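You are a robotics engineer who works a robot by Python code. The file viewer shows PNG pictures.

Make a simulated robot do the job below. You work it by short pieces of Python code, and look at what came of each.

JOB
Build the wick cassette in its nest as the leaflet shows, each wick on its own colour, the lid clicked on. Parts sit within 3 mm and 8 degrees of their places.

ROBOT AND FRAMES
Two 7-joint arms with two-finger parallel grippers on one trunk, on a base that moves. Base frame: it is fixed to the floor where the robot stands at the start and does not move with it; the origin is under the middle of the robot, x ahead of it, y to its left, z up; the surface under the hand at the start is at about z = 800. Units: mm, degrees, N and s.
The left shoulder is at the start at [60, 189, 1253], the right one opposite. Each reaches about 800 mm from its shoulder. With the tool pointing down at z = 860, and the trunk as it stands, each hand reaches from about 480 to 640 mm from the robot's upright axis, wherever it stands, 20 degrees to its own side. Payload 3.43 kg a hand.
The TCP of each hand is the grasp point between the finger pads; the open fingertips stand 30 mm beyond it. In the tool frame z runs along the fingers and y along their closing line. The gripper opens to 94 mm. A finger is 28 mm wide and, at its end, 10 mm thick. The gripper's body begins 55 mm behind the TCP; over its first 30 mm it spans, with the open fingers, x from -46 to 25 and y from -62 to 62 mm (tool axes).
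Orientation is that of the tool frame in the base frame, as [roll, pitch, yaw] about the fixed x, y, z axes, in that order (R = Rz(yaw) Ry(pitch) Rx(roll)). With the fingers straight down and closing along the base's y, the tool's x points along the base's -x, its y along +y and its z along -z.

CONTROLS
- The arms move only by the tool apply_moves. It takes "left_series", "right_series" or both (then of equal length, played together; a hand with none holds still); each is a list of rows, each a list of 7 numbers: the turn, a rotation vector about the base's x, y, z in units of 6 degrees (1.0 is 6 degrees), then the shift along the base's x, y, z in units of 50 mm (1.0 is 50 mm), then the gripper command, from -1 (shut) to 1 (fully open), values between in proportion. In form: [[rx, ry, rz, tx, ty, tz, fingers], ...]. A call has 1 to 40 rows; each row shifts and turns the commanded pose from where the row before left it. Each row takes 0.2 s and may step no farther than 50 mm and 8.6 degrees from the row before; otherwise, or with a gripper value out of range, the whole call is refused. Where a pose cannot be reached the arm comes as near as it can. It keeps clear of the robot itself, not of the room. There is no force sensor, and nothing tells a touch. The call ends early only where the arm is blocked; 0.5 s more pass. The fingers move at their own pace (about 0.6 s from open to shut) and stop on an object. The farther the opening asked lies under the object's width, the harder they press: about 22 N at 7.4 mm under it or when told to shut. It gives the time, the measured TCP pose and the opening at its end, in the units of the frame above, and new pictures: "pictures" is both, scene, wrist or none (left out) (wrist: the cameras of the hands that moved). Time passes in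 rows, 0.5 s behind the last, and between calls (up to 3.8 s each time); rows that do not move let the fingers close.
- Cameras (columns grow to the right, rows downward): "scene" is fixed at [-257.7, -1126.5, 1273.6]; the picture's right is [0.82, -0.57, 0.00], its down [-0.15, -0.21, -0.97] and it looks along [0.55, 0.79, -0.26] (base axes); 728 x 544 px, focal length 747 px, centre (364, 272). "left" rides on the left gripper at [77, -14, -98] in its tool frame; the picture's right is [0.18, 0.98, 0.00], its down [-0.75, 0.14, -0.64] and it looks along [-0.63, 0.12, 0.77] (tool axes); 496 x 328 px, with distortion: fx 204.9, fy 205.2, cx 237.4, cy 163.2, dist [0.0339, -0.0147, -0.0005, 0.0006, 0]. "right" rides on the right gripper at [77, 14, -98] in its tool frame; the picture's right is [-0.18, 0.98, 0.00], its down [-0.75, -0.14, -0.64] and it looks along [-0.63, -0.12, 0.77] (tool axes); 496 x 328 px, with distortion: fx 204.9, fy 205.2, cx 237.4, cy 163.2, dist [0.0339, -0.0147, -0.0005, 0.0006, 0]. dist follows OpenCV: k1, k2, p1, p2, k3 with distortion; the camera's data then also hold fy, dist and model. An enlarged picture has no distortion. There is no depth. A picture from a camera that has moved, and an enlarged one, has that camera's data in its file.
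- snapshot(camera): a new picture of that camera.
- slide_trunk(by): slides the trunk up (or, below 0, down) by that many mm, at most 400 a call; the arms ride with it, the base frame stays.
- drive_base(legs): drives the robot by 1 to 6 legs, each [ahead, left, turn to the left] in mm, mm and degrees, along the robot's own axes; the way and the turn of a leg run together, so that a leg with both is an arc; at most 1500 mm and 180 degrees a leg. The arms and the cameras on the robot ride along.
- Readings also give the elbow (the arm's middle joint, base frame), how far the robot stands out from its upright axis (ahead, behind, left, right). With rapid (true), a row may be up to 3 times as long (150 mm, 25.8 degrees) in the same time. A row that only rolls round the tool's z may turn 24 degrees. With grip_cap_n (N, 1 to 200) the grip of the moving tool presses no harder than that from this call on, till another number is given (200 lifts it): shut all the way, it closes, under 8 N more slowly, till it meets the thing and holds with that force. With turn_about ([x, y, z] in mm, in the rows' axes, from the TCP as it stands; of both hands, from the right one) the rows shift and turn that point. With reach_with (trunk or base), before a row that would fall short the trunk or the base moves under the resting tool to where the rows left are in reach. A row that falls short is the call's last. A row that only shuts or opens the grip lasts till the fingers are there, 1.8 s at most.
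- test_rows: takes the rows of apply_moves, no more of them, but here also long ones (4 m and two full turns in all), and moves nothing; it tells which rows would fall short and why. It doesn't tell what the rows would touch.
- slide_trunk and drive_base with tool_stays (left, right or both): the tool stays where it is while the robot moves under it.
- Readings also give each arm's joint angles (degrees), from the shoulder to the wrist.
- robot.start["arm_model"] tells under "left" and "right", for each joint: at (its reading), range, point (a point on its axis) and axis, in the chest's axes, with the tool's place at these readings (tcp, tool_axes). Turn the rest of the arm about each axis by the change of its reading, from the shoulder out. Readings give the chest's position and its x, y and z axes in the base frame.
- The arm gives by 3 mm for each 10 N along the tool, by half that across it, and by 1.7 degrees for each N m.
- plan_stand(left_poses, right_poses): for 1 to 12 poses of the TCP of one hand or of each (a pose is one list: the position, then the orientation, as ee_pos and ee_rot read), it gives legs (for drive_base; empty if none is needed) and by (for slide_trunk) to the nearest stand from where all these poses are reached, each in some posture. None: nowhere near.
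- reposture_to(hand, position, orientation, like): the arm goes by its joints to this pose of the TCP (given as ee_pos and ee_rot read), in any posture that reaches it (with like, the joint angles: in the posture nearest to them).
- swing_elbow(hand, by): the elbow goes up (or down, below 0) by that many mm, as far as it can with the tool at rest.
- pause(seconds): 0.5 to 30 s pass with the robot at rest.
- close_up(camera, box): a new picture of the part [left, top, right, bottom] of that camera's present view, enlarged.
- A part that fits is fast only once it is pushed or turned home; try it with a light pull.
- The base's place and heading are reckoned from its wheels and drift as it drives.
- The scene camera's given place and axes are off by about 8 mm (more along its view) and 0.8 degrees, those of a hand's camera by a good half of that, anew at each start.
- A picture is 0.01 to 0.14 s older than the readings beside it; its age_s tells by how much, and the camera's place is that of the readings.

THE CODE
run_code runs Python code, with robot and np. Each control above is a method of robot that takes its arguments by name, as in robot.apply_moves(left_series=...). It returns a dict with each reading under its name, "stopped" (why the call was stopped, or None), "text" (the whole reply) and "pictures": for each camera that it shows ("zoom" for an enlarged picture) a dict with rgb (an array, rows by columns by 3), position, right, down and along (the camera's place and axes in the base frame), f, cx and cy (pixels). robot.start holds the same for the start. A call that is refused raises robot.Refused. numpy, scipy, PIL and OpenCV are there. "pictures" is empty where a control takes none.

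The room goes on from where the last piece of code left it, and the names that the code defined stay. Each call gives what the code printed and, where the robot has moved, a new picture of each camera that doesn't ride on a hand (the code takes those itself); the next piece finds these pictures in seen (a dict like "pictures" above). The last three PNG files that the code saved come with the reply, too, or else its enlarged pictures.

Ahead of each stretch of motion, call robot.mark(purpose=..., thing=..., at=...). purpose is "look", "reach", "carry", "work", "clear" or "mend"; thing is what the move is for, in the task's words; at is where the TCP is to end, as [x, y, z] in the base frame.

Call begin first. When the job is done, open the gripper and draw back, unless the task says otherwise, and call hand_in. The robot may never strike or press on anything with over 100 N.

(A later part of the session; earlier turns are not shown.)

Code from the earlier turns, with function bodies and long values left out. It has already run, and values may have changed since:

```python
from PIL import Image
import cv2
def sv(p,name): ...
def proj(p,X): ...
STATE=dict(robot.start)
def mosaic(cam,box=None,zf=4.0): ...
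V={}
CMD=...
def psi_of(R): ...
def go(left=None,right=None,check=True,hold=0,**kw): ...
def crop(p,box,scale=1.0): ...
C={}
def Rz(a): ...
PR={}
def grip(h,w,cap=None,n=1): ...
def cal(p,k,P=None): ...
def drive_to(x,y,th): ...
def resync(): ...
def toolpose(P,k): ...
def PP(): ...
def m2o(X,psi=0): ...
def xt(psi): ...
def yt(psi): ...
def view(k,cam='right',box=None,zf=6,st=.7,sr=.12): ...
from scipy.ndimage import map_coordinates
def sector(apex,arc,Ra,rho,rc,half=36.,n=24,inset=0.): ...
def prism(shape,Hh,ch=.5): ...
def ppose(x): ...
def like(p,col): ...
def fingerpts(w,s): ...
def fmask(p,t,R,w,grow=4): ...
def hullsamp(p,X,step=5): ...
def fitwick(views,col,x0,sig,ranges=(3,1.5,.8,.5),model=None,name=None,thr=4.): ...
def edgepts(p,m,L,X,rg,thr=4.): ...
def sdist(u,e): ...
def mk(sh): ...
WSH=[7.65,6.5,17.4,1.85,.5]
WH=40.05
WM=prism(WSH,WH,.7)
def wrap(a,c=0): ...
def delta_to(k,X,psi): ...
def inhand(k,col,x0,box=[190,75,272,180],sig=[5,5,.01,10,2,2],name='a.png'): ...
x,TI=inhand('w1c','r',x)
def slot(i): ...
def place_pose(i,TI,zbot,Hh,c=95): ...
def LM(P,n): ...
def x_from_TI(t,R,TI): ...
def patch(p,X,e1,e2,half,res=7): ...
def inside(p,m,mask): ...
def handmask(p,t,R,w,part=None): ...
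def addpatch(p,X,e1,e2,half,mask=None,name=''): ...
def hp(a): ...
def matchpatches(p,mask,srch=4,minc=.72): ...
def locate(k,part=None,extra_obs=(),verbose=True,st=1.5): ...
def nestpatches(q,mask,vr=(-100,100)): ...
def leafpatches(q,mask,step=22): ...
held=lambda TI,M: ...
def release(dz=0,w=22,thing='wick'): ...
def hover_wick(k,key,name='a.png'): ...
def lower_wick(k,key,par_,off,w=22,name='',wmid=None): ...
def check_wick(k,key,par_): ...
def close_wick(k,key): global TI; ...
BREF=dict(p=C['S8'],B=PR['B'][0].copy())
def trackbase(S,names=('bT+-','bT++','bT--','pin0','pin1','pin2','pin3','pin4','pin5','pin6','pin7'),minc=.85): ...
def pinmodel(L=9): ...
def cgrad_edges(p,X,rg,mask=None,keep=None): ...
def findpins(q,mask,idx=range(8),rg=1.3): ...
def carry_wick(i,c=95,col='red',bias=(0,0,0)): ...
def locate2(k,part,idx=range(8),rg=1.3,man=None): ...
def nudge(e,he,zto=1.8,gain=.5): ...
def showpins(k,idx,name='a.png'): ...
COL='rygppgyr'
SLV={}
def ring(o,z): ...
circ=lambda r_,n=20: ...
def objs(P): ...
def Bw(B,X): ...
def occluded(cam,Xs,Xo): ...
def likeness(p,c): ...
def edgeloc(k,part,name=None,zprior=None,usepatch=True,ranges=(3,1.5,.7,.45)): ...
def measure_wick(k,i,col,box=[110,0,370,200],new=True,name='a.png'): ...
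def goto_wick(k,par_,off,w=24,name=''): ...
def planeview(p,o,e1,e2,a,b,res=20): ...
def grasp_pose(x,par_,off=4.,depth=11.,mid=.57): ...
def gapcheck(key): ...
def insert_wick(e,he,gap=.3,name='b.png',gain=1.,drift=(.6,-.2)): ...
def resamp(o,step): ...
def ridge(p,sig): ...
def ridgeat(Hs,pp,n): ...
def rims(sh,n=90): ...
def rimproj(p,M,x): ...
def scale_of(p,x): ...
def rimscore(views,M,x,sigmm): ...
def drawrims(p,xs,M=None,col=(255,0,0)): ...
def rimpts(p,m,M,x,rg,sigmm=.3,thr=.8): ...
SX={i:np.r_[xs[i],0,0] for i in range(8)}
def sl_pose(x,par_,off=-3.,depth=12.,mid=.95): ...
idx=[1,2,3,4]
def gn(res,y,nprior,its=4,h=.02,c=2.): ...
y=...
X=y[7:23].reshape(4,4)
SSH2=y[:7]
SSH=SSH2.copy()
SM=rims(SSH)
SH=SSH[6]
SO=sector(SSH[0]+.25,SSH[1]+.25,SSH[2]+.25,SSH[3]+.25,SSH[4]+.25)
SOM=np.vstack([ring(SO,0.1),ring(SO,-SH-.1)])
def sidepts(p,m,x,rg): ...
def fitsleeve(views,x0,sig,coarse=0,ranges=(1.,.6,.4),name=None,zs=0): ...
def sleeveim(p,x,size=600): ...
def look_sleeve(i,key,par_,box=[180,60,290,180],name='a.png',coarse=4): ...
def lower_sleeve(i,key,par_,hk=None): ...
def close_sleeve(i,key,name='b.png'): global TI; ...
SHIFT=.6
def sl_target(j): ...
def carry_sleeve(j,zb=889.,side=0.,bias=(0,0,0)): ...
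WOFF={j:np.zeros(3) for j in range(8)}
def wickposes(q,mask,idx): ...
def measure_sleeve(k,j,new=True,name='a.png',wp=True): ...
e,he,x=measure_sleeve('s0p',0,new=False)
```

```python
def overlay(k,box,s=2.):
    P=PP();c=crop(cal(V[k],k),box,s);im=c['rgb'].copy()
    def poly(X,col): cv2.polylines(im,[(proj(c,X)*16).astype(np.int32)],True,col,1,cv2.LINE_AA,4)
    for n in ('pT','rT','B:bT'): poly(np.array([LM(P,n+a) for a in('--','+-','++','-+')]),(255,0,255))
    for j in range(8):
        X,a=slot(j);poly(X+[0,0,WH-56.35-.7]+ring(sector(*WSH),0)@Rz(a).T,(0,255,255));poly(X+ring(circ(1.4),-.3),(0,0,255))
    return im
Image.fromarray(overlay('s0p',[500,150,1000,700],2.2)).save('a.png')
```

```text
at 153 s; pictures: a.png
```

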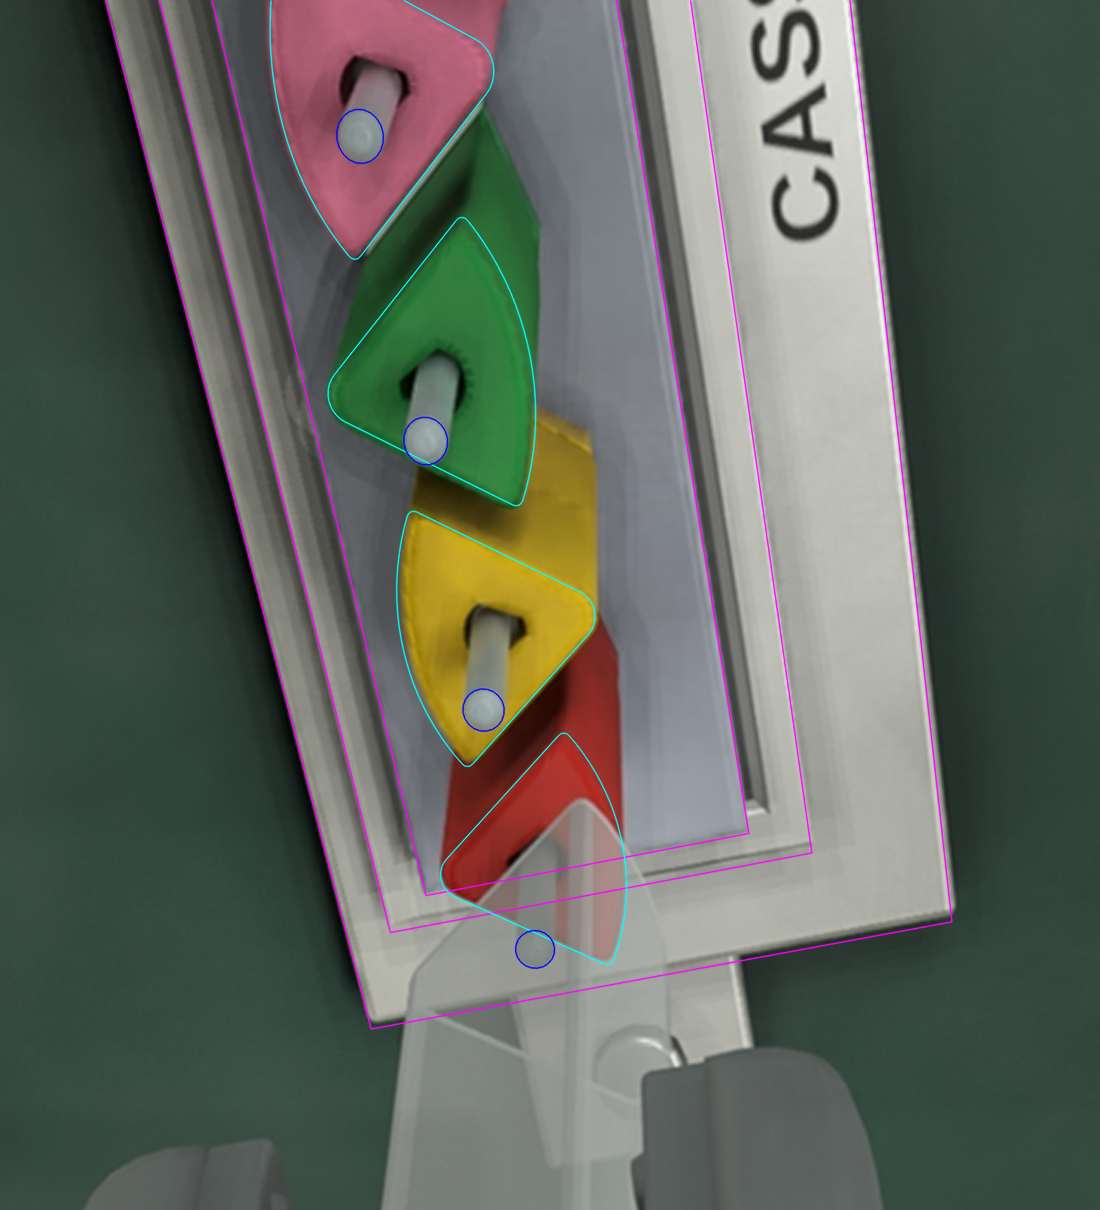

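```python
def sl_stage(e,he,side=0.,zto=869.3,extra=(0,0)):
    c=CMD['right'];p=c['p']-np.r_[e[:2],0]+np.r_[extra,0];ps=c['psi']-(he if abs(he)>.6 else 0);dz=e[2]-zto;s=side*xt(95)
    wp=[(p+s-[0,0,max(.5,e[2]-887.5)],ps,0,4),(p+s-[0,0,e[2]-881],ps,0,6),(p-[0,0,dz-3],ps,0,6),(p-[0,0,dz],ps,0,3)] if side else [(p-[0,0,dz*.6],ps,0,7),(p-[0,0,dz],ps,0,5)]
    return go(right=wp,ease=False)
r=sl_stage(e,he)
e,he,x=measure_sleeve('s0q',0)
```

```text
right cmd [295.93   5.36 952.07] 94.61 meas-cmd [ 1.37 -0.76  0.23] rot [-0.1  -0.01 -0.41] w 17.7 j [-32.9, 65.3, 1.1, 98.6, -0.2, 15.0, -34.2]
t 153.8 stopped None chest [-46.2, -206.5, 1312.8] out [457.0, 264.0, 295.0, 278.0]
base shift [-0.03  0.49  0.    0.09] n 9 med px 0.26
edgeloc [-1.57 -0.81 -0.51 -0.01 -0.03  0.22  0.02 -0.21 -0.01] patches 8 wick0:11/0.24 wick1:74/0.15 tip1:22/0.03 wick2:61/0.28 tip2:14/0.04 wick3:84/0.15 tip3:16/0.09 wick4:42/0.08 tip4:15/0.15 plate:103/0.12
 wick 1 [-0.32 -0.27 -0.08] 82; wick 2 [ 0.22  0.21 -0.5 ] 56; wick 3 [ 0.14 -0.05  0.43] 92;
sleeve [293.29   8.81 934.18   4.86  -0.76   0.19] n [([37, 59], 29)] med 0.03
 slip in hand [ 0.07  0.1   0.    0.03 -0.04  0.09]
sleeve [292.98   7.83 936.23   4.86  -0.76   0.19] n [([33, 62], 28), ([0, 84], 89)] med 0.10
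BOTTOM-TARGET [ -0.    -1.4  871.12] (wrist only [ 0.19 -1.26] ) heading err -0.18 tilt [-0.76  0.19] dz -2.0 wick off [0. 0. 0.]
at 154 s; pictures: scene, a.png
```

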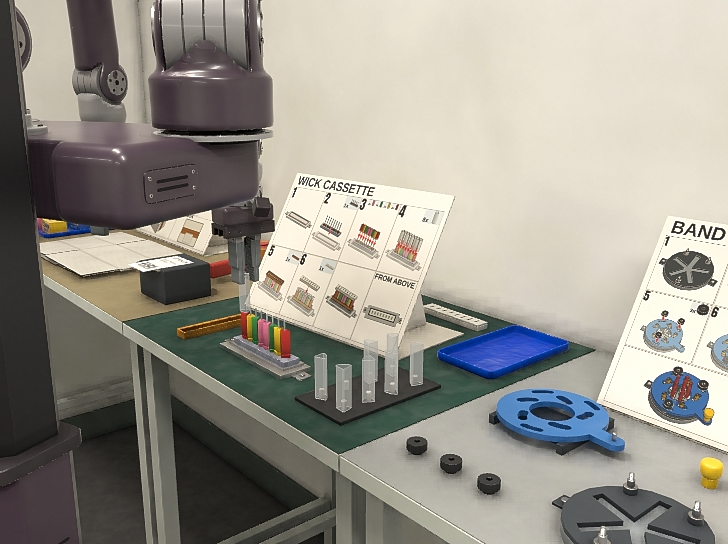

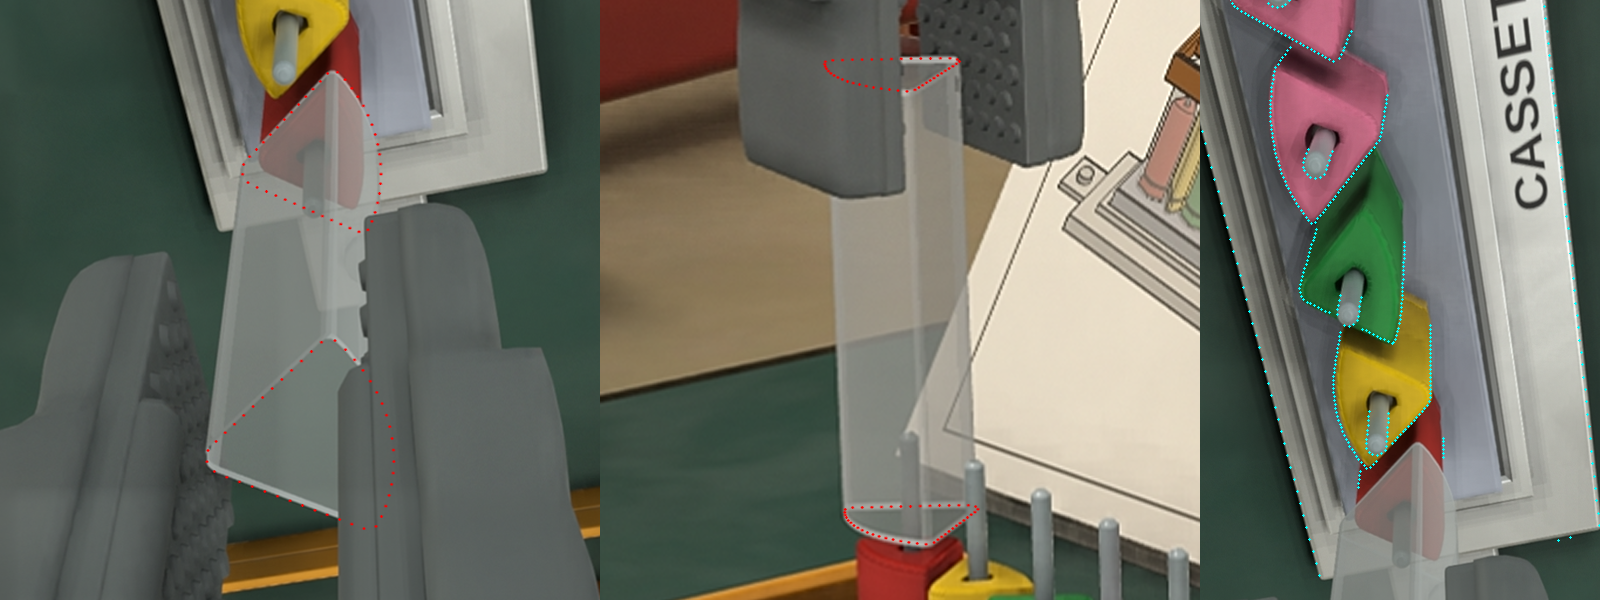

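```python
def sl_trim(e,dz,aim=(0,0),gain=1.,he=0):
    c=CMD['right'];d=(np.array(aim)-e[:2])*gain
    return go(right=[(c['p']+[d[0],d[1],-dz],c['psi']-(he if abs(he)>.8 else 0),0,1.6)],ease=False)
r=sl_trim(e,3.,(0,-.1))
e,he,x=measure_sleeve('s0r',0,wp=False)
```

```text
right cmd [295.93   6.66 949.07] 94.61 meas-cmd [ 1.67 -0.96  0.53] rot [-0.1  -0.01 -0.41] w 17.7 j [-33.0, 65.9, 1.1, 97.9, -0.2, 15.0, -34.1]
t 154.5 stopped None chest [-46.2, -206.6, 1312.8] out [458.0, 264.0, 295.0, 278.0]
base shift [-0.03  0.49  0.    0.09] n 9 med px 0.26
edgeloc [-1.76  0.03  0.5   0.05 -0.06  0.21  0.05 -0.18 -0.02] patches 8 wick0:16/0.21 wick1:74/0.16 tip1:22/0.03 wick2:62/0.27 tip2:15/0.06 wick3:85/0.18 tip3:16/0.10 wick4:44/0.09 tip4:14/0.13 plate:102/0.11
sleeve [293.96  10.42 931.8    4.82  -0.71   0.17] n [([37, 60], 29)] med 0.03
 slip in hand [ 0.08  0.1   0.   -0.01 -0.04  0.09]
sleeve [293.62   9.4  933.92   4.82  -0.71   0.17] n [([33, 64], 28), ([0, 87], 91)] med 0.10
BOTTOM-TARGET [  0.64   0.19 868.82] (wrist only [0.84 0.27] ) heading err -0.22 tilt [-0.71  0.17] dz -2.25 wick off [0. 0. 0.]
at 155 s; pictures: scene, a.png
```

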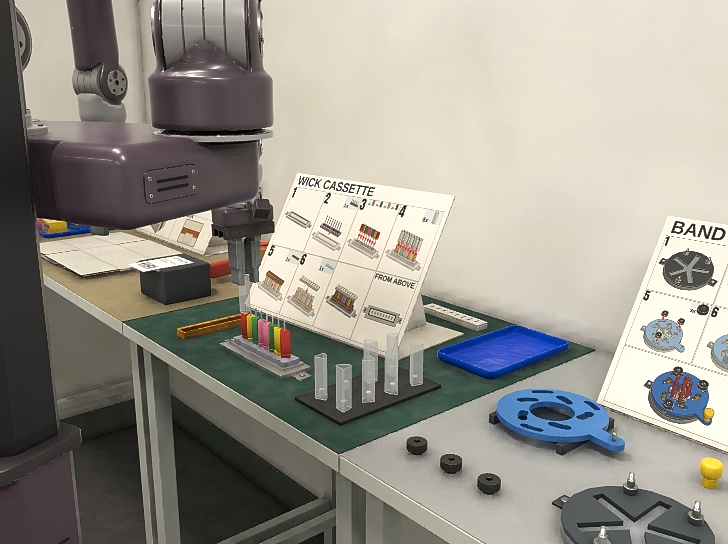

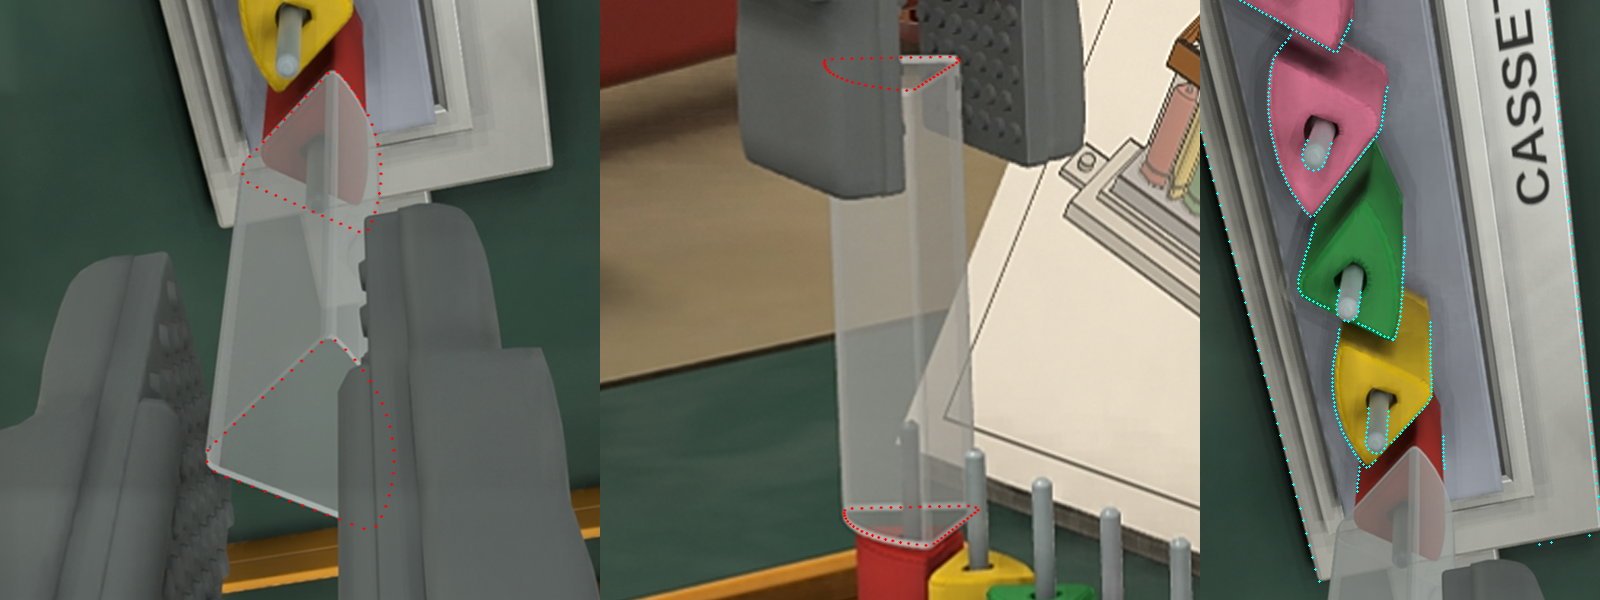

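```python
c=CMD['right'];r=go(right=[(c['p']+[-.3,0,-5],c['psi'],0,2.5),(c['p']+[-.5,-.1,-9],c['psi'],0,4)],ease=False)
e,he,x=measure_sleeve('s0s',0,wp=False)
```

```text
right cmd [295.43   6.56 940.07] 94.61 meas-cmd [ 1.37 -0.76 -0.67] rot [-0.1  -0.01 -0.41] w 17.7 j [-33.1, 67.2, 1.4, 96.9, -0.3, 14.4, -34.0]
t 155.6 stopped None chest [-46.2, -206.5, 1312.8] out [457.0, 264.0, 295.0, 279.0]
base shift [-0.08  0.75  0.    0.18] n 9 med px 0.13
edgeloc [-0.78 -0.45  0.47  0.04 -0.08  0.19 -0.02 -0.3  -0.01] patches 6 wick0:4/0.05 wick1:62/0.23 tip1:19/0.03 wick2:62/0.28 tip2:15/0.05 wick3:86/0.16 tip3:16/0.11 wick4:45/0.08 tip4:16/0.17 plate:98/0.11
sleeve [293.4   10.78 922.16   4.69  -0.69   0.11] n [([37, 57], 27)] med 0.04
 slip in hand [ 0.08  0.09  0.   -0.11 -0.01  0.06]
sleeve [293.22   9.98 924.18   4.69  -0.69   0.11] n [([23, 52], 28), ([0, 48], 75)] med 0.07
BOTTOM-TARGET [  0.53   0.67 859.08] (wrist only [0.6  0.74] ) heading err -0.45 tilt [-0.69  0.11] dz -1.75 wick off [0. 0. 0.]
at 156 s; pictures: scene, a.png
```

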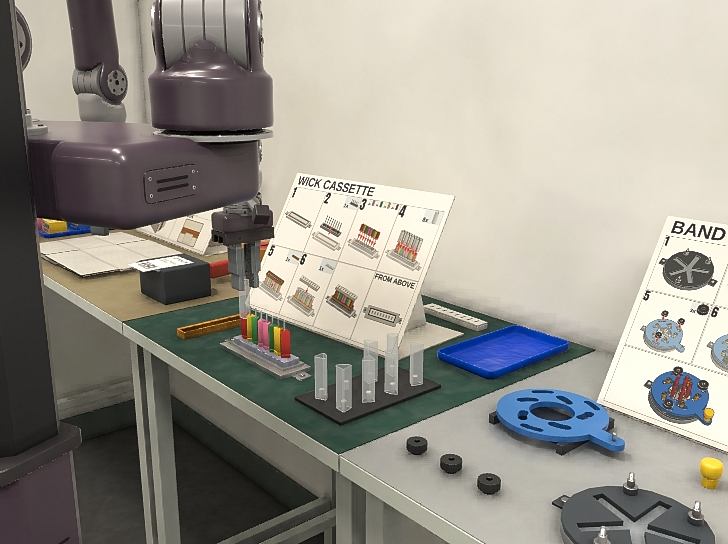

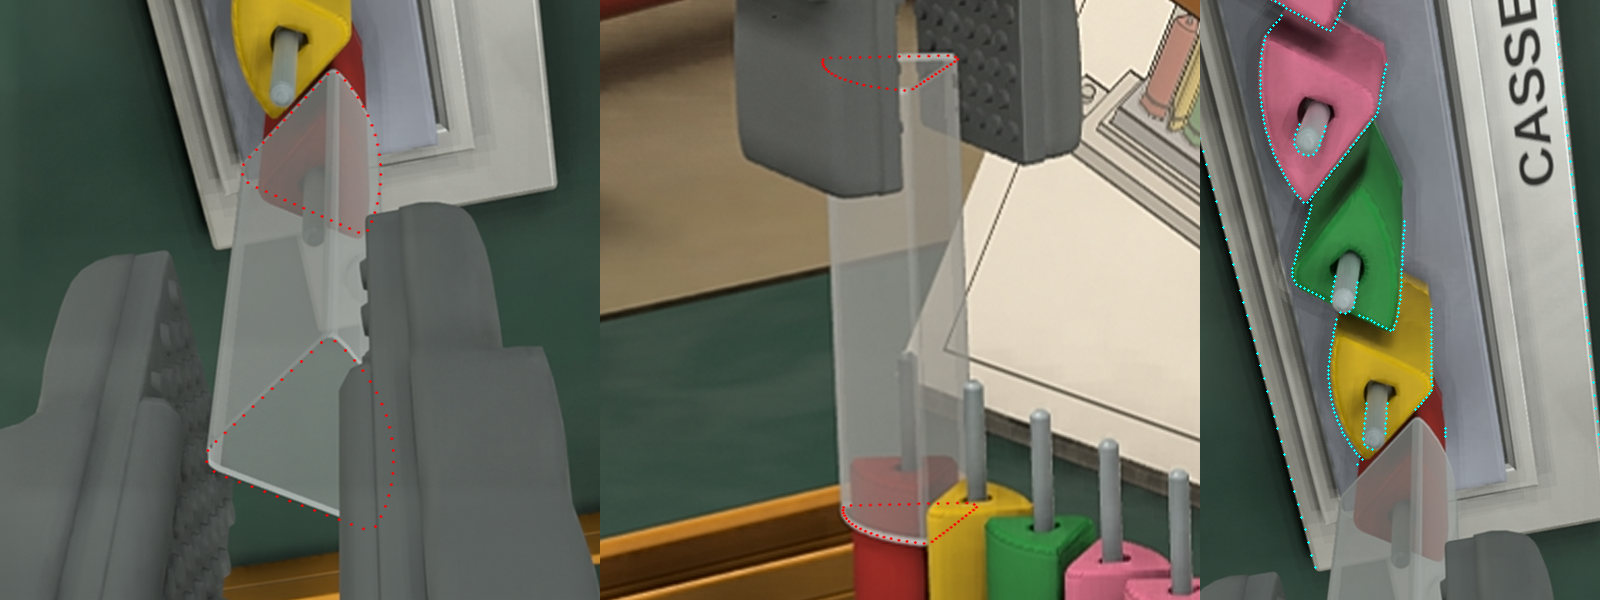

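```python
def sl_look(name='b.png'):
    S=mosaic('scene',[205,275,326,365],6);C['last']=S;sv(crop(S,[150,100,728,544],2.2),name);trackbase(S,minc=.75)
c=CMD['right'];d=np.array([-.4,-.6,0]);r=go(right=[(c['p']+d-[0,0,29],c['psi'],0,8),(c['p']+d-[0,0,38.3],c['psi'],0,3.2)],ease=False)
sl_look();e,he,x=measure_sleeve('s0t',0,wp=False)
```

```text
right cmd [295.03   5.96 901.77] 94.61 meas-cmd [ 1.57 -1.26  1.93] rot [-0.1  -0.01 -0.41] w 18.0 j [-33.1, 73.1, 2.3, 91.9, -0.4, 12.7, -33.8]
t 157.2 stopped None chest [-46.3, -206.7, 1312.9] out [457.0, 264.0, 295.0, 279.0]
base shift [-0.74  0.98  0.    0.03] n 8 med px 0.41
base shift [-0.77  0.97  0.    0.11] n 8 med px 0.48
edgeloc [-0.56 -0.4  -1.51 -0.08 -0.04  0.06 -0.14 -0.67 -0.06] patches 3 wick1:28/0.25 wick2:59/0.34 tip2:17/0.08 wick3:86/0.12 tip3:19/0.04 wick4:57/0.14 tip4:17/0.14 plate:88/0.13
sleeve [292.89   9.84 884.62   4.59  -0.79  -0.16] n [([38, 38], 22)] med 0.06
 slip in hand [ 0.06  0.09  0.   -0.09 -0.   -0.26]
sleeve [292.34   8.46 886.86   4.59  -0.79  -0.16] n [([38, 43], 20), ([0, 62], 70)] med 0.11
BOTTOM-TARGET [  0.63  -0.83 821.75] (wrist only [ 1.07 -0.18] ) heading err -0.43 tilt [-0.79 -0.16] dz -1.75 wick off [0. 0. 0.]
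at 157 s; pictures: scene, b.png, a.png
```

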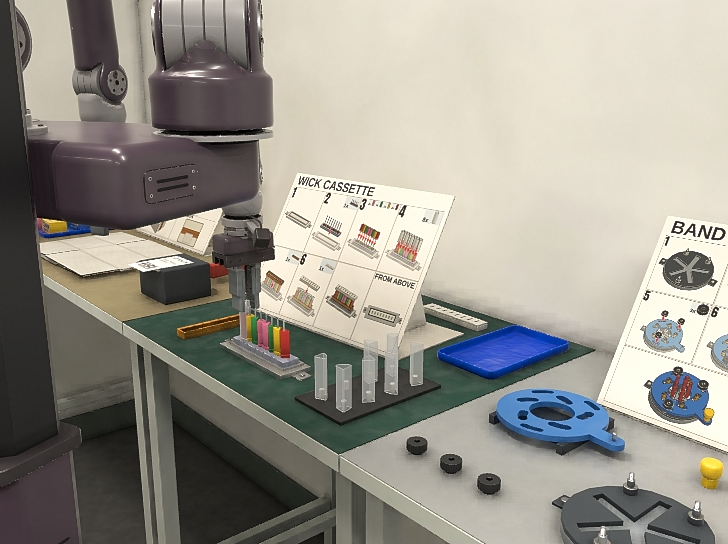

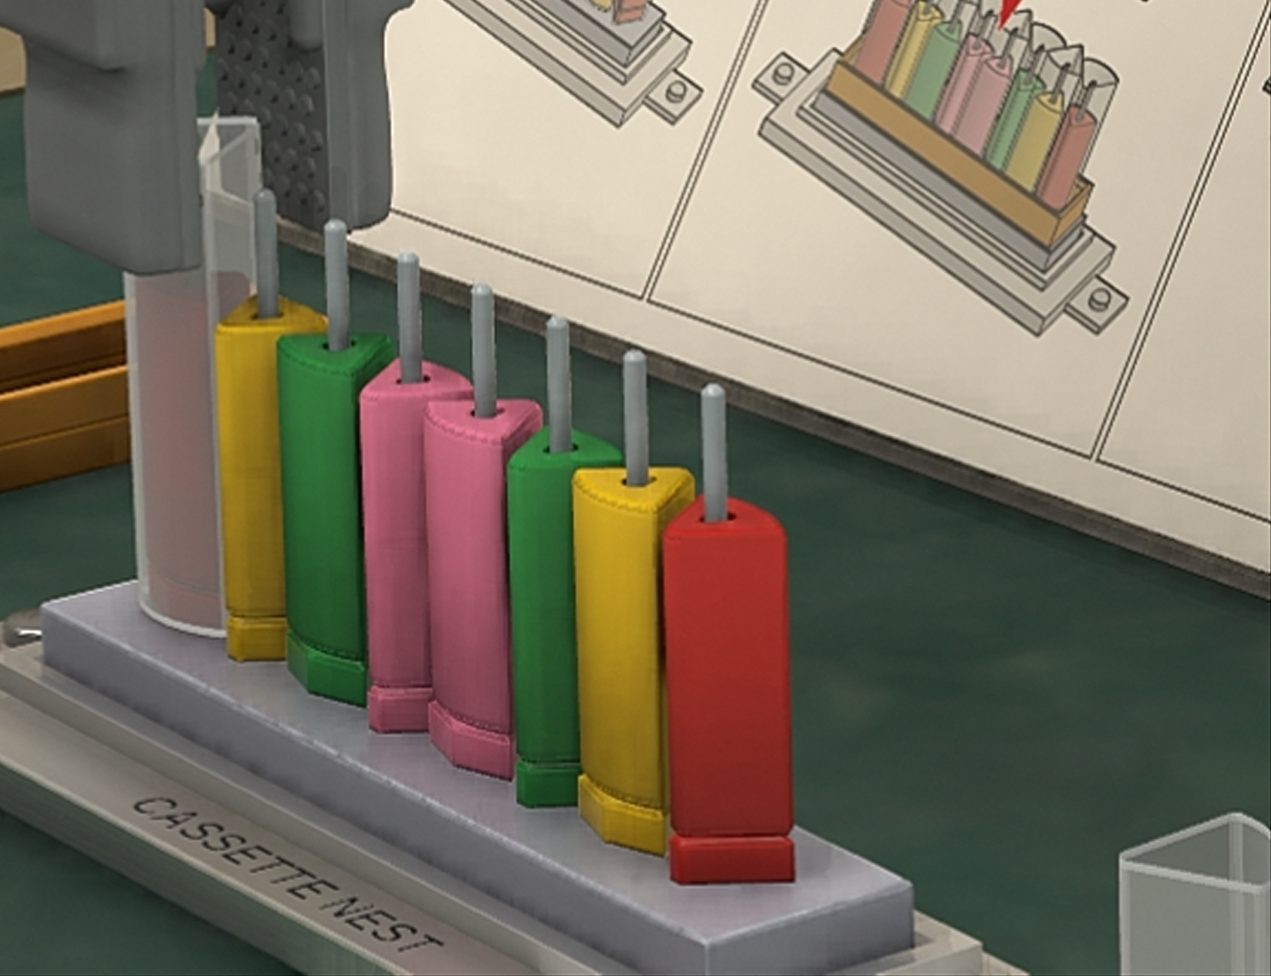

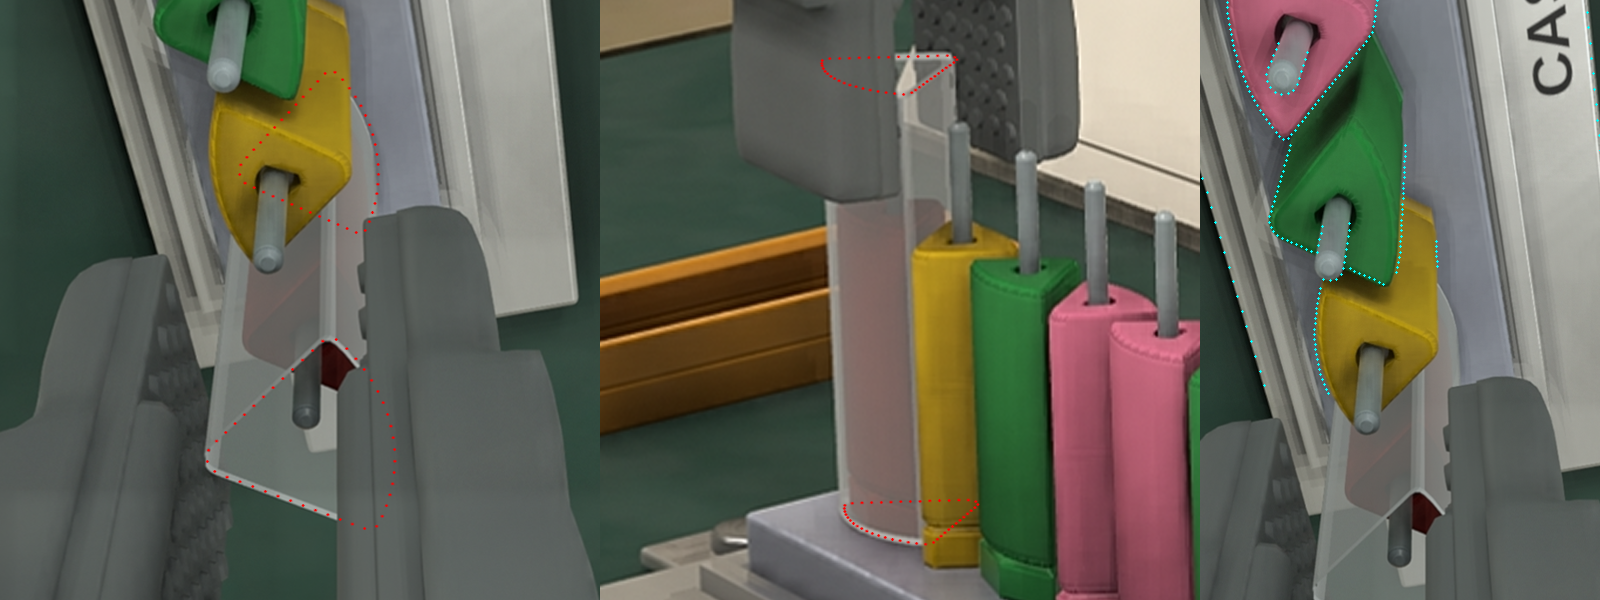

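```python
def goto_sleeve(i,par_,w=28):
    X,ps=sl_pose(SX[i],par_,mid=1.);X[2]=915;X,ps=m2o(X,ps);p0=CMD['right']['p'].copy();a0=CMD['right']['psi'];f=lambda s:a0+(ps-a0)*s;w0=CMD['right']['w']
    robot.mark(purpose='reach',thing='clear sleeve',at=list(map(float,X-[0,0,26])))
    return go(right=[(p0+[0,0,24],a0,w0,16),(np.r_[p0[:2]+[4,-25],940],f(.08),w),(X+[0,12,20],f(.97),w),(X+[0,0,10],ps,w,20),(X,ps,w,10)],om=8.4)
release(-.9,25,'clear sleeve on its wick')
r=goto_sleeve(0,1)
e=look_sleeve(0,'s1h',1)
sl_look()
```

```text
right cmd [295.03   5.96 900.87] 94.61 meas-cmd [-0.43 -0.26 -1.07] rot [-0.1  -0.01 -0.41] w 24.6 j [-33.2, 73.6, 2.3, 91.5, -0.5, 12.6, -33.7]
t 157.9 stopped None chest [-46.0, -206.3, 1312.7] out [457.0, 264.0, 296.0, 278.0]
right cmd [ 283.63 -255.87  914.99] 64.74 meas-cmd [ 0.67 -1.83  0.11] rot [-0.05  0.13 -0.04] w 27.7 j [1.7, 59.2, 23.5, 122.9, 0.0, -25.5, -39.3]
t 160.4 stopped None chest [-46.3, -208.5, 1311.8] out [423.0, 264.0, 295.0, 263.0]
sleeve [ 286.18 -252.33  871.45  154.59   -0.     -0.  ] n [([89, 84], 63)] med 0.07
MID IN TOOL [-4.08  0.33 43.48] yaw -0.27
base shift [-0.56  1.33  0.    0.05] n 9 med px 0.22
at 160 s; pictures: scene, a.png, b.png
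```

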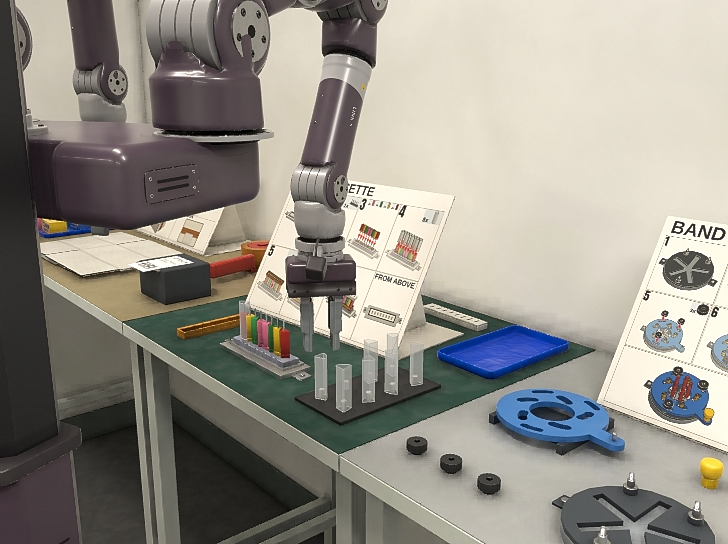

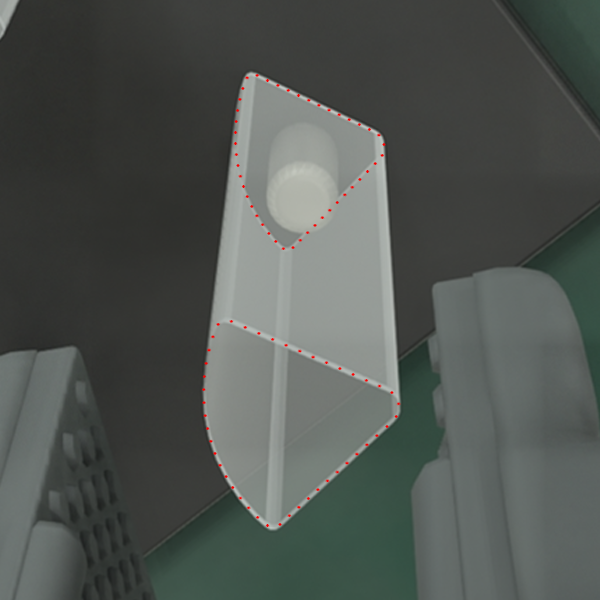

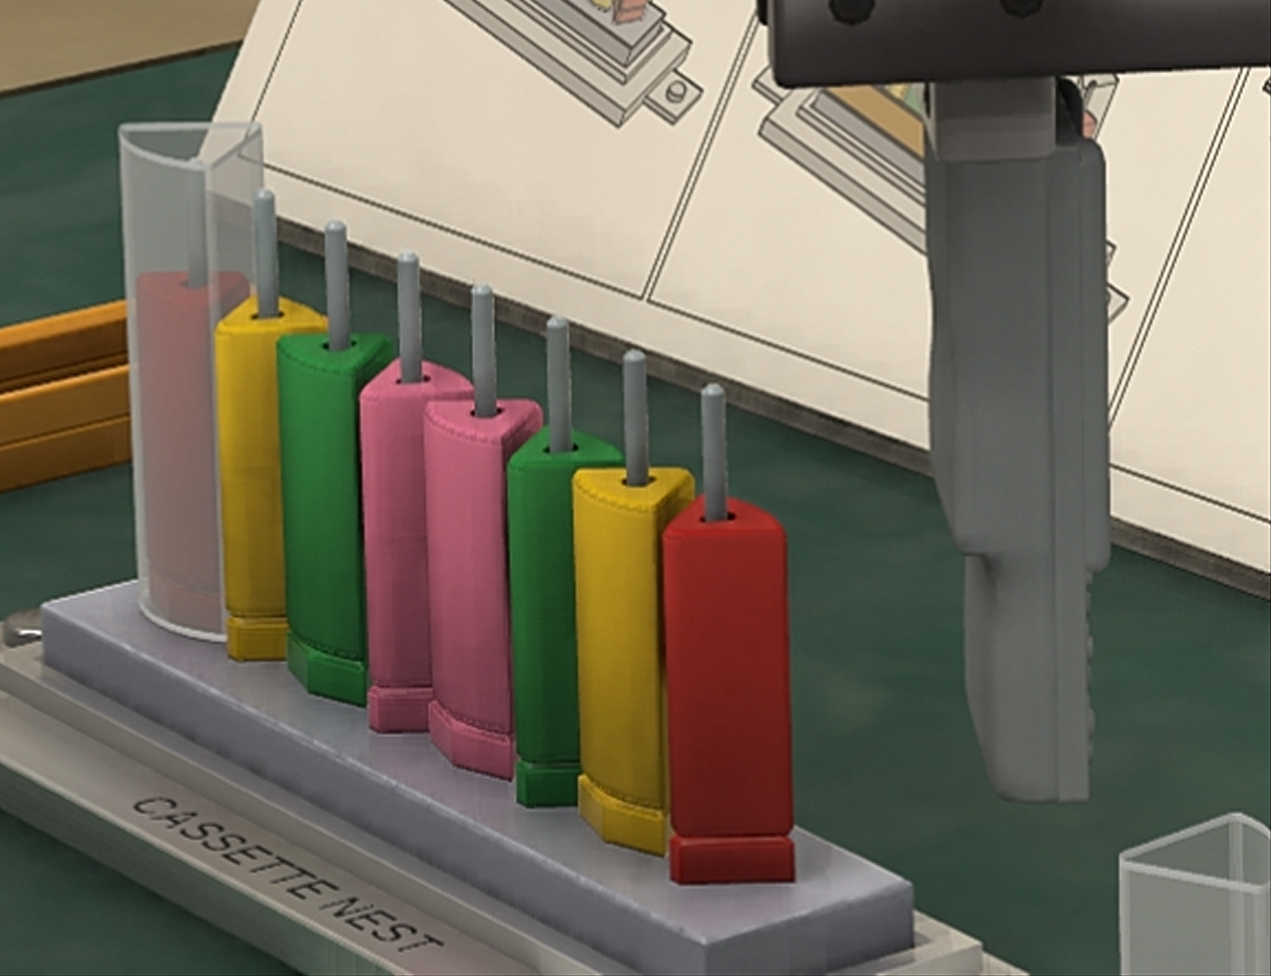

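```python
def fit_placed(j,views,name=None):
    X,a=slot(j);x0=SLV.get(j,np.r_[X[:2],PP()['B'][2]+PP()['bd'][2]+SH,a,0,0]).copy()
    x,ims=fitsleeve(views,x0,[1,1,.15,2,.4,.4],ranges=(1.2,.7,.4),name=name);SLV[j]=x;tw,Rw=ppose(x);A=Rz(PP()['B'][3]+90).T
    print(' placed',j,'top',(A@(tw-X))[:2],'bottom',(A@(tw-SH*Rw[:,2]-X))[:2],'z %.2f'%x[2],'heading %.2f'%wrap(x[3]-a));return ims
fit_placed(0,[(cal(C['last'],'S'),None)],'c.png')
e=lower_sleeve(0,'s1',1)
if abs(e[1])<1.2:
    close_sleeve(0,'s1')
    if 17<STATE['right_gripper_width']<19.5 and abs(TI[0][1]+1)<.7:
        r=carry_sleeve(1,890,side=1.,bias=np.array([.5,1,-1]))
        e,he,x=measure_sleeve('s1p',1)
```

```text
sleeve [293.42  10.8  885.45   3.69  -0.24  -0.14] n [([69, 63], 121)] med 0.08
 placed 0 top [0.7  1.26] bottom [0.83 0.98] z 885.45 heading -1.32
right cmd [ 283.68 -254.78  889.51] 64.47 meas-cmd [ 1.02 -2.22 -0.01] rot [-0.05  0.13  0.23] w 27.7 j [1.3, 63.9, 24.1, 118.3, 0.1, -26.3, -39.0]
t 161.6 stopped None chest [-46.3, -208.5, 1311.8] out [427.0, 264.0, 294.0, 263.0]
sleeve [ 286.09 -251.44  871.45  154.56   -0.     -0.  ] n [([89, 84], 70)] med 0.07
MID IN TOOL [-3.4   0.17 18.33] yaw -0.30
right cmd [ 283.68 -254.78  889.51] 64.47 meas-cmd [ 1.22 -2.42 -0.11] rot [ 0.    0.   -0.17] w 17.8 j [1.5, 63.9, 24.2, 118.3, -0.3, -26.4, -38.6]
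t 162.7 stopped None chest [-46.3, -208.5, 1311.8] out [427.0, 264.0, 294.0, 263.0]
sleeve [ 287.64 -252.02  871.45  154.23    0.18    0.78] n [([40, 85], 32)] med 0.04
top in tool [-4.14 -1.36 18.31] bottom [-3.94 -0.48 83.41] heading-psi 89.76728790179152
right cmd [296.27 -13.79 972.4 ] 95.09 meas-cmd [ 0.23 -0.41 -1.6 ] rot [-0.02  0.2  -0.39] w 17.8 j [-31.6, 57.8, 7.5, 100.8, 0.0, 13.9, -36.1]
t 165.4 stopped None chest [-46.6, -205.4, 1311.1] out [449.0, 264.0, 295.0, 278.0]
base shift [-0.69  1.11  0.    0.1 ] n 9 med px 0.34
edgeloc [-0.96  0.22 -0.54 -0.03 -0.12  0.23 -0.22 -0.8  -0.07] patches 11 wick1:40/0.13 wick2:61/0.27 tip2:20/0.06 wick3:82/0.12 tip3:19/0.04 wick4:46/0.08 tip4:15/0.07 wick5:50/0.11 tip5:14/0.04 plate:113/0.11
 wick 2 [ 0.24  0.18 -0.5 ] 58; wick 3 [ 0.04 -0.14  0.44] 92; wick 4 [ 0.27 -0.2  -0.89] 56;
sleeve [ 295.25   -8.2   952.53 -175.08   -0.28    0.72] n [([41, 79], 31)] med 0.04
 slip in hand [ 0.01 -0.04  0.    0.07  0.01 -0.12]
sleeve [ 295.12   -8.87  953.83 -175.08   -0.28    0.72] n [([40, 79], 29), ([0, 69], 100)] med 0.10
BOTTOM-TARGET [ -0.29  -0.69 888.73] (wrist only [-0.24 -0.56] ) heading err -0.07 tilt [-0.28  0.72] dz -1.25 wick off [-0.32 -0.27 -0.08]
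at 165 s; pictures: scene, c.png, b.png, a.png
```

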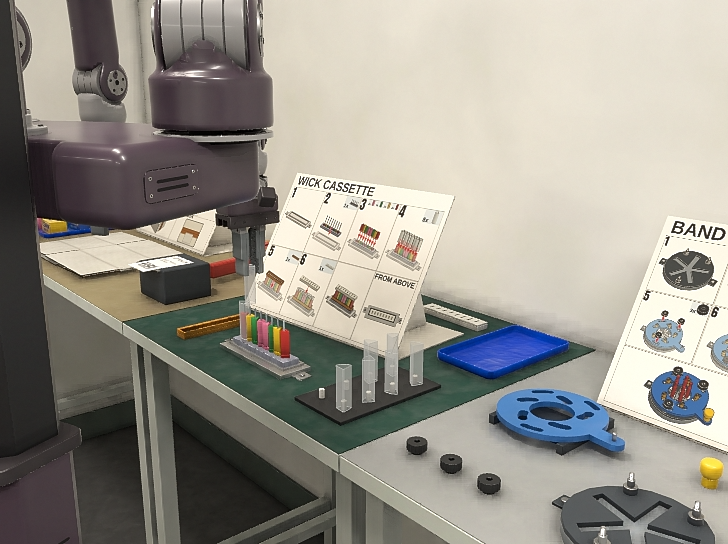

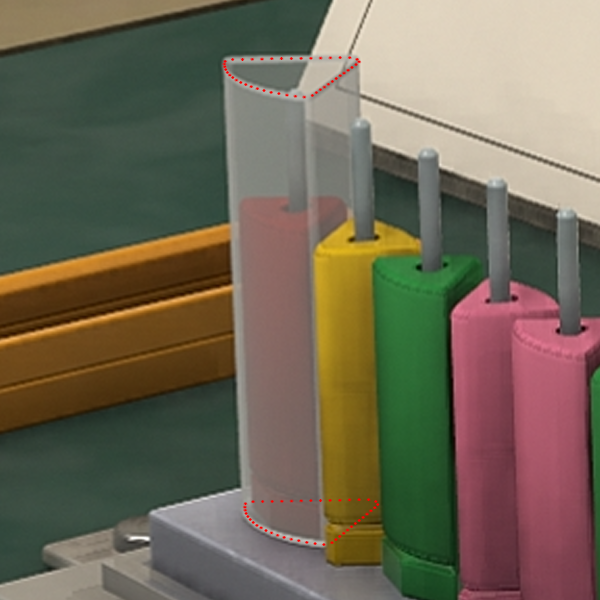

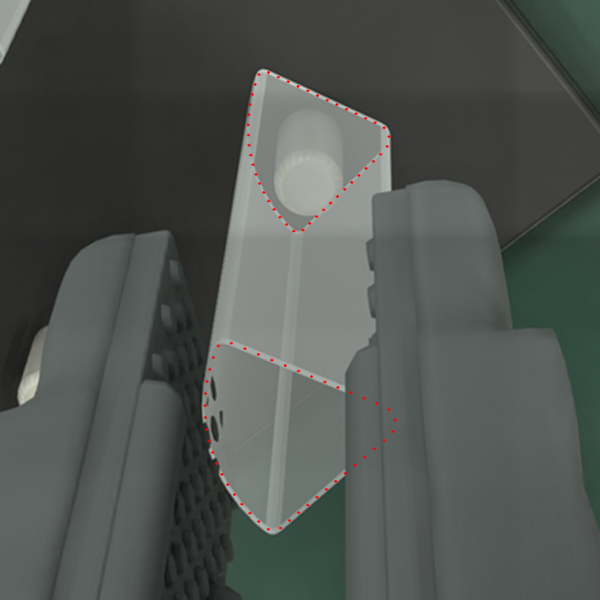

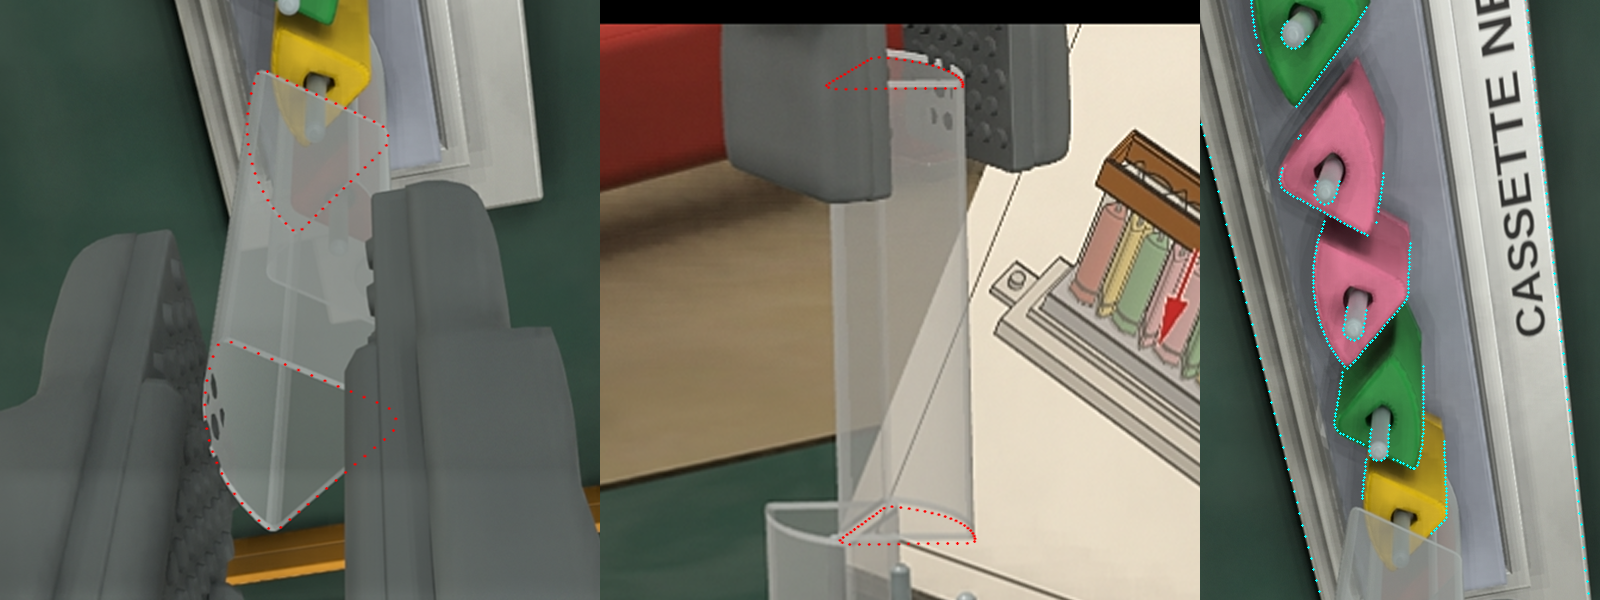

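```python
def nearmask(p,t,R,w,grow=5):
    m=np.zeros(p['rgb'].shape[:2],np.uint8);s=1 if (p['position']-t)@R[:,1]>0 else -1
    cv2.fillConvexPoly(m,cv2.convexHull(proj(p,t+fingerpts(w,s)@R.T).astype(np.int32)),1);return cv2.dilate(m,np.ones((2*grow+1,)*2,np.uint8))
def anchor(S):
    BREF['p']=crop(S,[0,0,S['rgb'].shape[1],S['rgb'].shape[0]],2.0001);BREF['B']=PR['B'][0].copy()
def measure_sleeve(k,j,new=True,name='a.png',wp=True):
    if new: view(k,box=[110,0,370,200],zf=6);C[k+'S']=mosaic('scene',[205,255,326,380],6)
    try: trackbase(C[k+'S'],minc=.8)
    except Exception as ex_: print('trackbase failed',ex_)
    part=held(TI,SOM)
    q,im=edgeloc(k,part);anchor(C[k+'S']);t,R=toolpose(PP(),k);qs=cal(C[k+'S'],'S');w=V[k]['w'];print(' B',PR['B'][0],'nest',PP()['n'])
    if wp: wickposes(q,handmask(q,t,R,w,t+part@R.T),[i for i in range(j+1,min(8,j+4))])
    x0=x_from_TI(t,R,TI);x,_=fitsleeve([(q,fmask(q,t,R,w,2))],x0,[.5,.5,.01,1,.5,.5],ranges=(.8,.5,.35));print(' slip in hand',x-x0)
    d=(x[:3]-SH*ppose(x)[1][:,2])-q['position'];d/=abs(d[2]);ms=nearmask(qs,t,R,w)
    lam=np.arange(-4,3.01,.2);sc=[rimscore([(qs,ms)],SM,x+np.r_[d*l,0,0,0],.3) for l in lam];l=lam[int(np.argmax(sc))]
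    x2,ims=fitsleeve([(q,fmask(q,t,R,w,2)),(qs,ms)],x+np.r_[d*l,0,0,0],[1,1,1,.01,.01,.01],ranges=(.6,.4))
    u=proj(q,slot(j)[0]);x0_,y0=int(u[0]-200),max(0,int(u[1]-560))
    Image.fromarray(np.hstack(ims+[im[y0:y0+600,x0_:x0_+400]])).save(name)
    tw,Rw=ppose(x2);b=tw-SH*Rw[:,2];T,a=sl_target(j);e=np.r_[(b-T)[:2],b[2]];he=wrap(x2[3]-a)
    print('BOTTOM-TARGET',e,'(wrist only',(x[:3]+d*l-SH*Rw[:,2]-T)[:2],') heading err %.2f'%he,'tilt',x2[4:],'dz %.1f'%l,'wick off',WOFF[j]);return e,he,x2
anchor(C['s1pS']);SHIFT=.3
e,he,x=measure_sleeve('s1p',1,new=False,name='b.png')
r=sl_stage(e,he,side=1.,zto=868.8,extra=(.2,.5))
e,he,x=measure_sleeve('s1q',1,wp=False)
```

```text
base shift [-0.01 -0.02  0.    0.01] n 11 med px 0.06
edgeloc [-0.93 -0.   -0.55  0.02 -0.11  0.25  0.03 -0.15 -0.04] patches 11 wick1:40/0.17 wick2:61/0.24 tip2:19/0.04 wick3:82/0.09 tip3:19/0.03 wick4:51/0.11 tip4:14/0.04 wick5:52/0.09 tip5:14/0.02 plate:113/0.13
 B [297.73 -51.2  809.5  -85.04] nest [298.38 -50.89   4.93]
 wick 2 [ 0.22  0.21 -0.51] 58; wick 3 [ 0.03 -0.11  0.47] 92; wick 4 [ 0.28 -0.16 -0.76] 56;
sleeve [ 295.28   -8.4   952.53 -175.06   -0.23    0.73] n [([41, 79], 31)] med 0.04
 slip in hand [ 0.01 -0.04  0.    0.06  0.01 -0.12]
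sleeve [ 295.07   -9.05  953.91 -175.06   -0.22    0.72] n [([39, 78], 31), ([14, 67], 118)] med 0.10
BOTTOM-TARGET [ -0.09  -0.62 888.81] (wrist only [ 0.01 -0.66] ) heading err -0.03 tilt [-0.22  0.72] dz -1.6 wick off [-0.32 -0.27 -0.08]
right cmd [296.56 -12.67 952.4 ] 95.09 meas-cmd [-0.16 -1.93 -1.6 ] rot [-0.02  0.2  -0.39] w 17.8 j [-31.7, 60.9, 8.0, 98.4, 0.0, 12.7, -36.0]
t 166.6 stopped None chest [-46.5, -205.3, 1311.1] out [449.0, 264.0, 295.0, 278.0]
base shift [ 0.01  0.01  0.   -0.  ] n 11 med px 0.09
edgeloc [-0.81  0.45 -0.35  0.03 -0.09  0.24  0.01 -0.14 -0.05] patches 7 wick1:18/0.18 wick2:60/0.23 tip2:17/0.04 wick3:82/0.10 tip3:19/0.03 wick4:49/0.12 tip4:15/0.03 wick5:52/0.05 tip5:15/0.04 plate:111/0.10
 B [297.76 -51.34 809.5  -85.09] nest [298.38 -50.89   4.93]
sleeve [ 295.     -7.73  932.88 -175.18   -0.22    0.74] n [([41, 78], 32)] med 0.04
 slip in hand [ 0.03 -0.02  0.   -0.04  0.   -0.14]
sleeve [ 294.64   -8.64  935.38 -175.18   -0.22    0.74] n [([16, 79], 26), ([33, 77], 112)] med 0.10
BOTTOM-TARGET [ -0.6   -0.07 870.27] (wrist only [-0.39 -0.2 ] ) heading err -0.09 tilt [-0.22  0.74] dz -2.4 wick off [-0.32 -0.27 -0.08]
at 167 s; pictures: scene, b.png, a.png
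```

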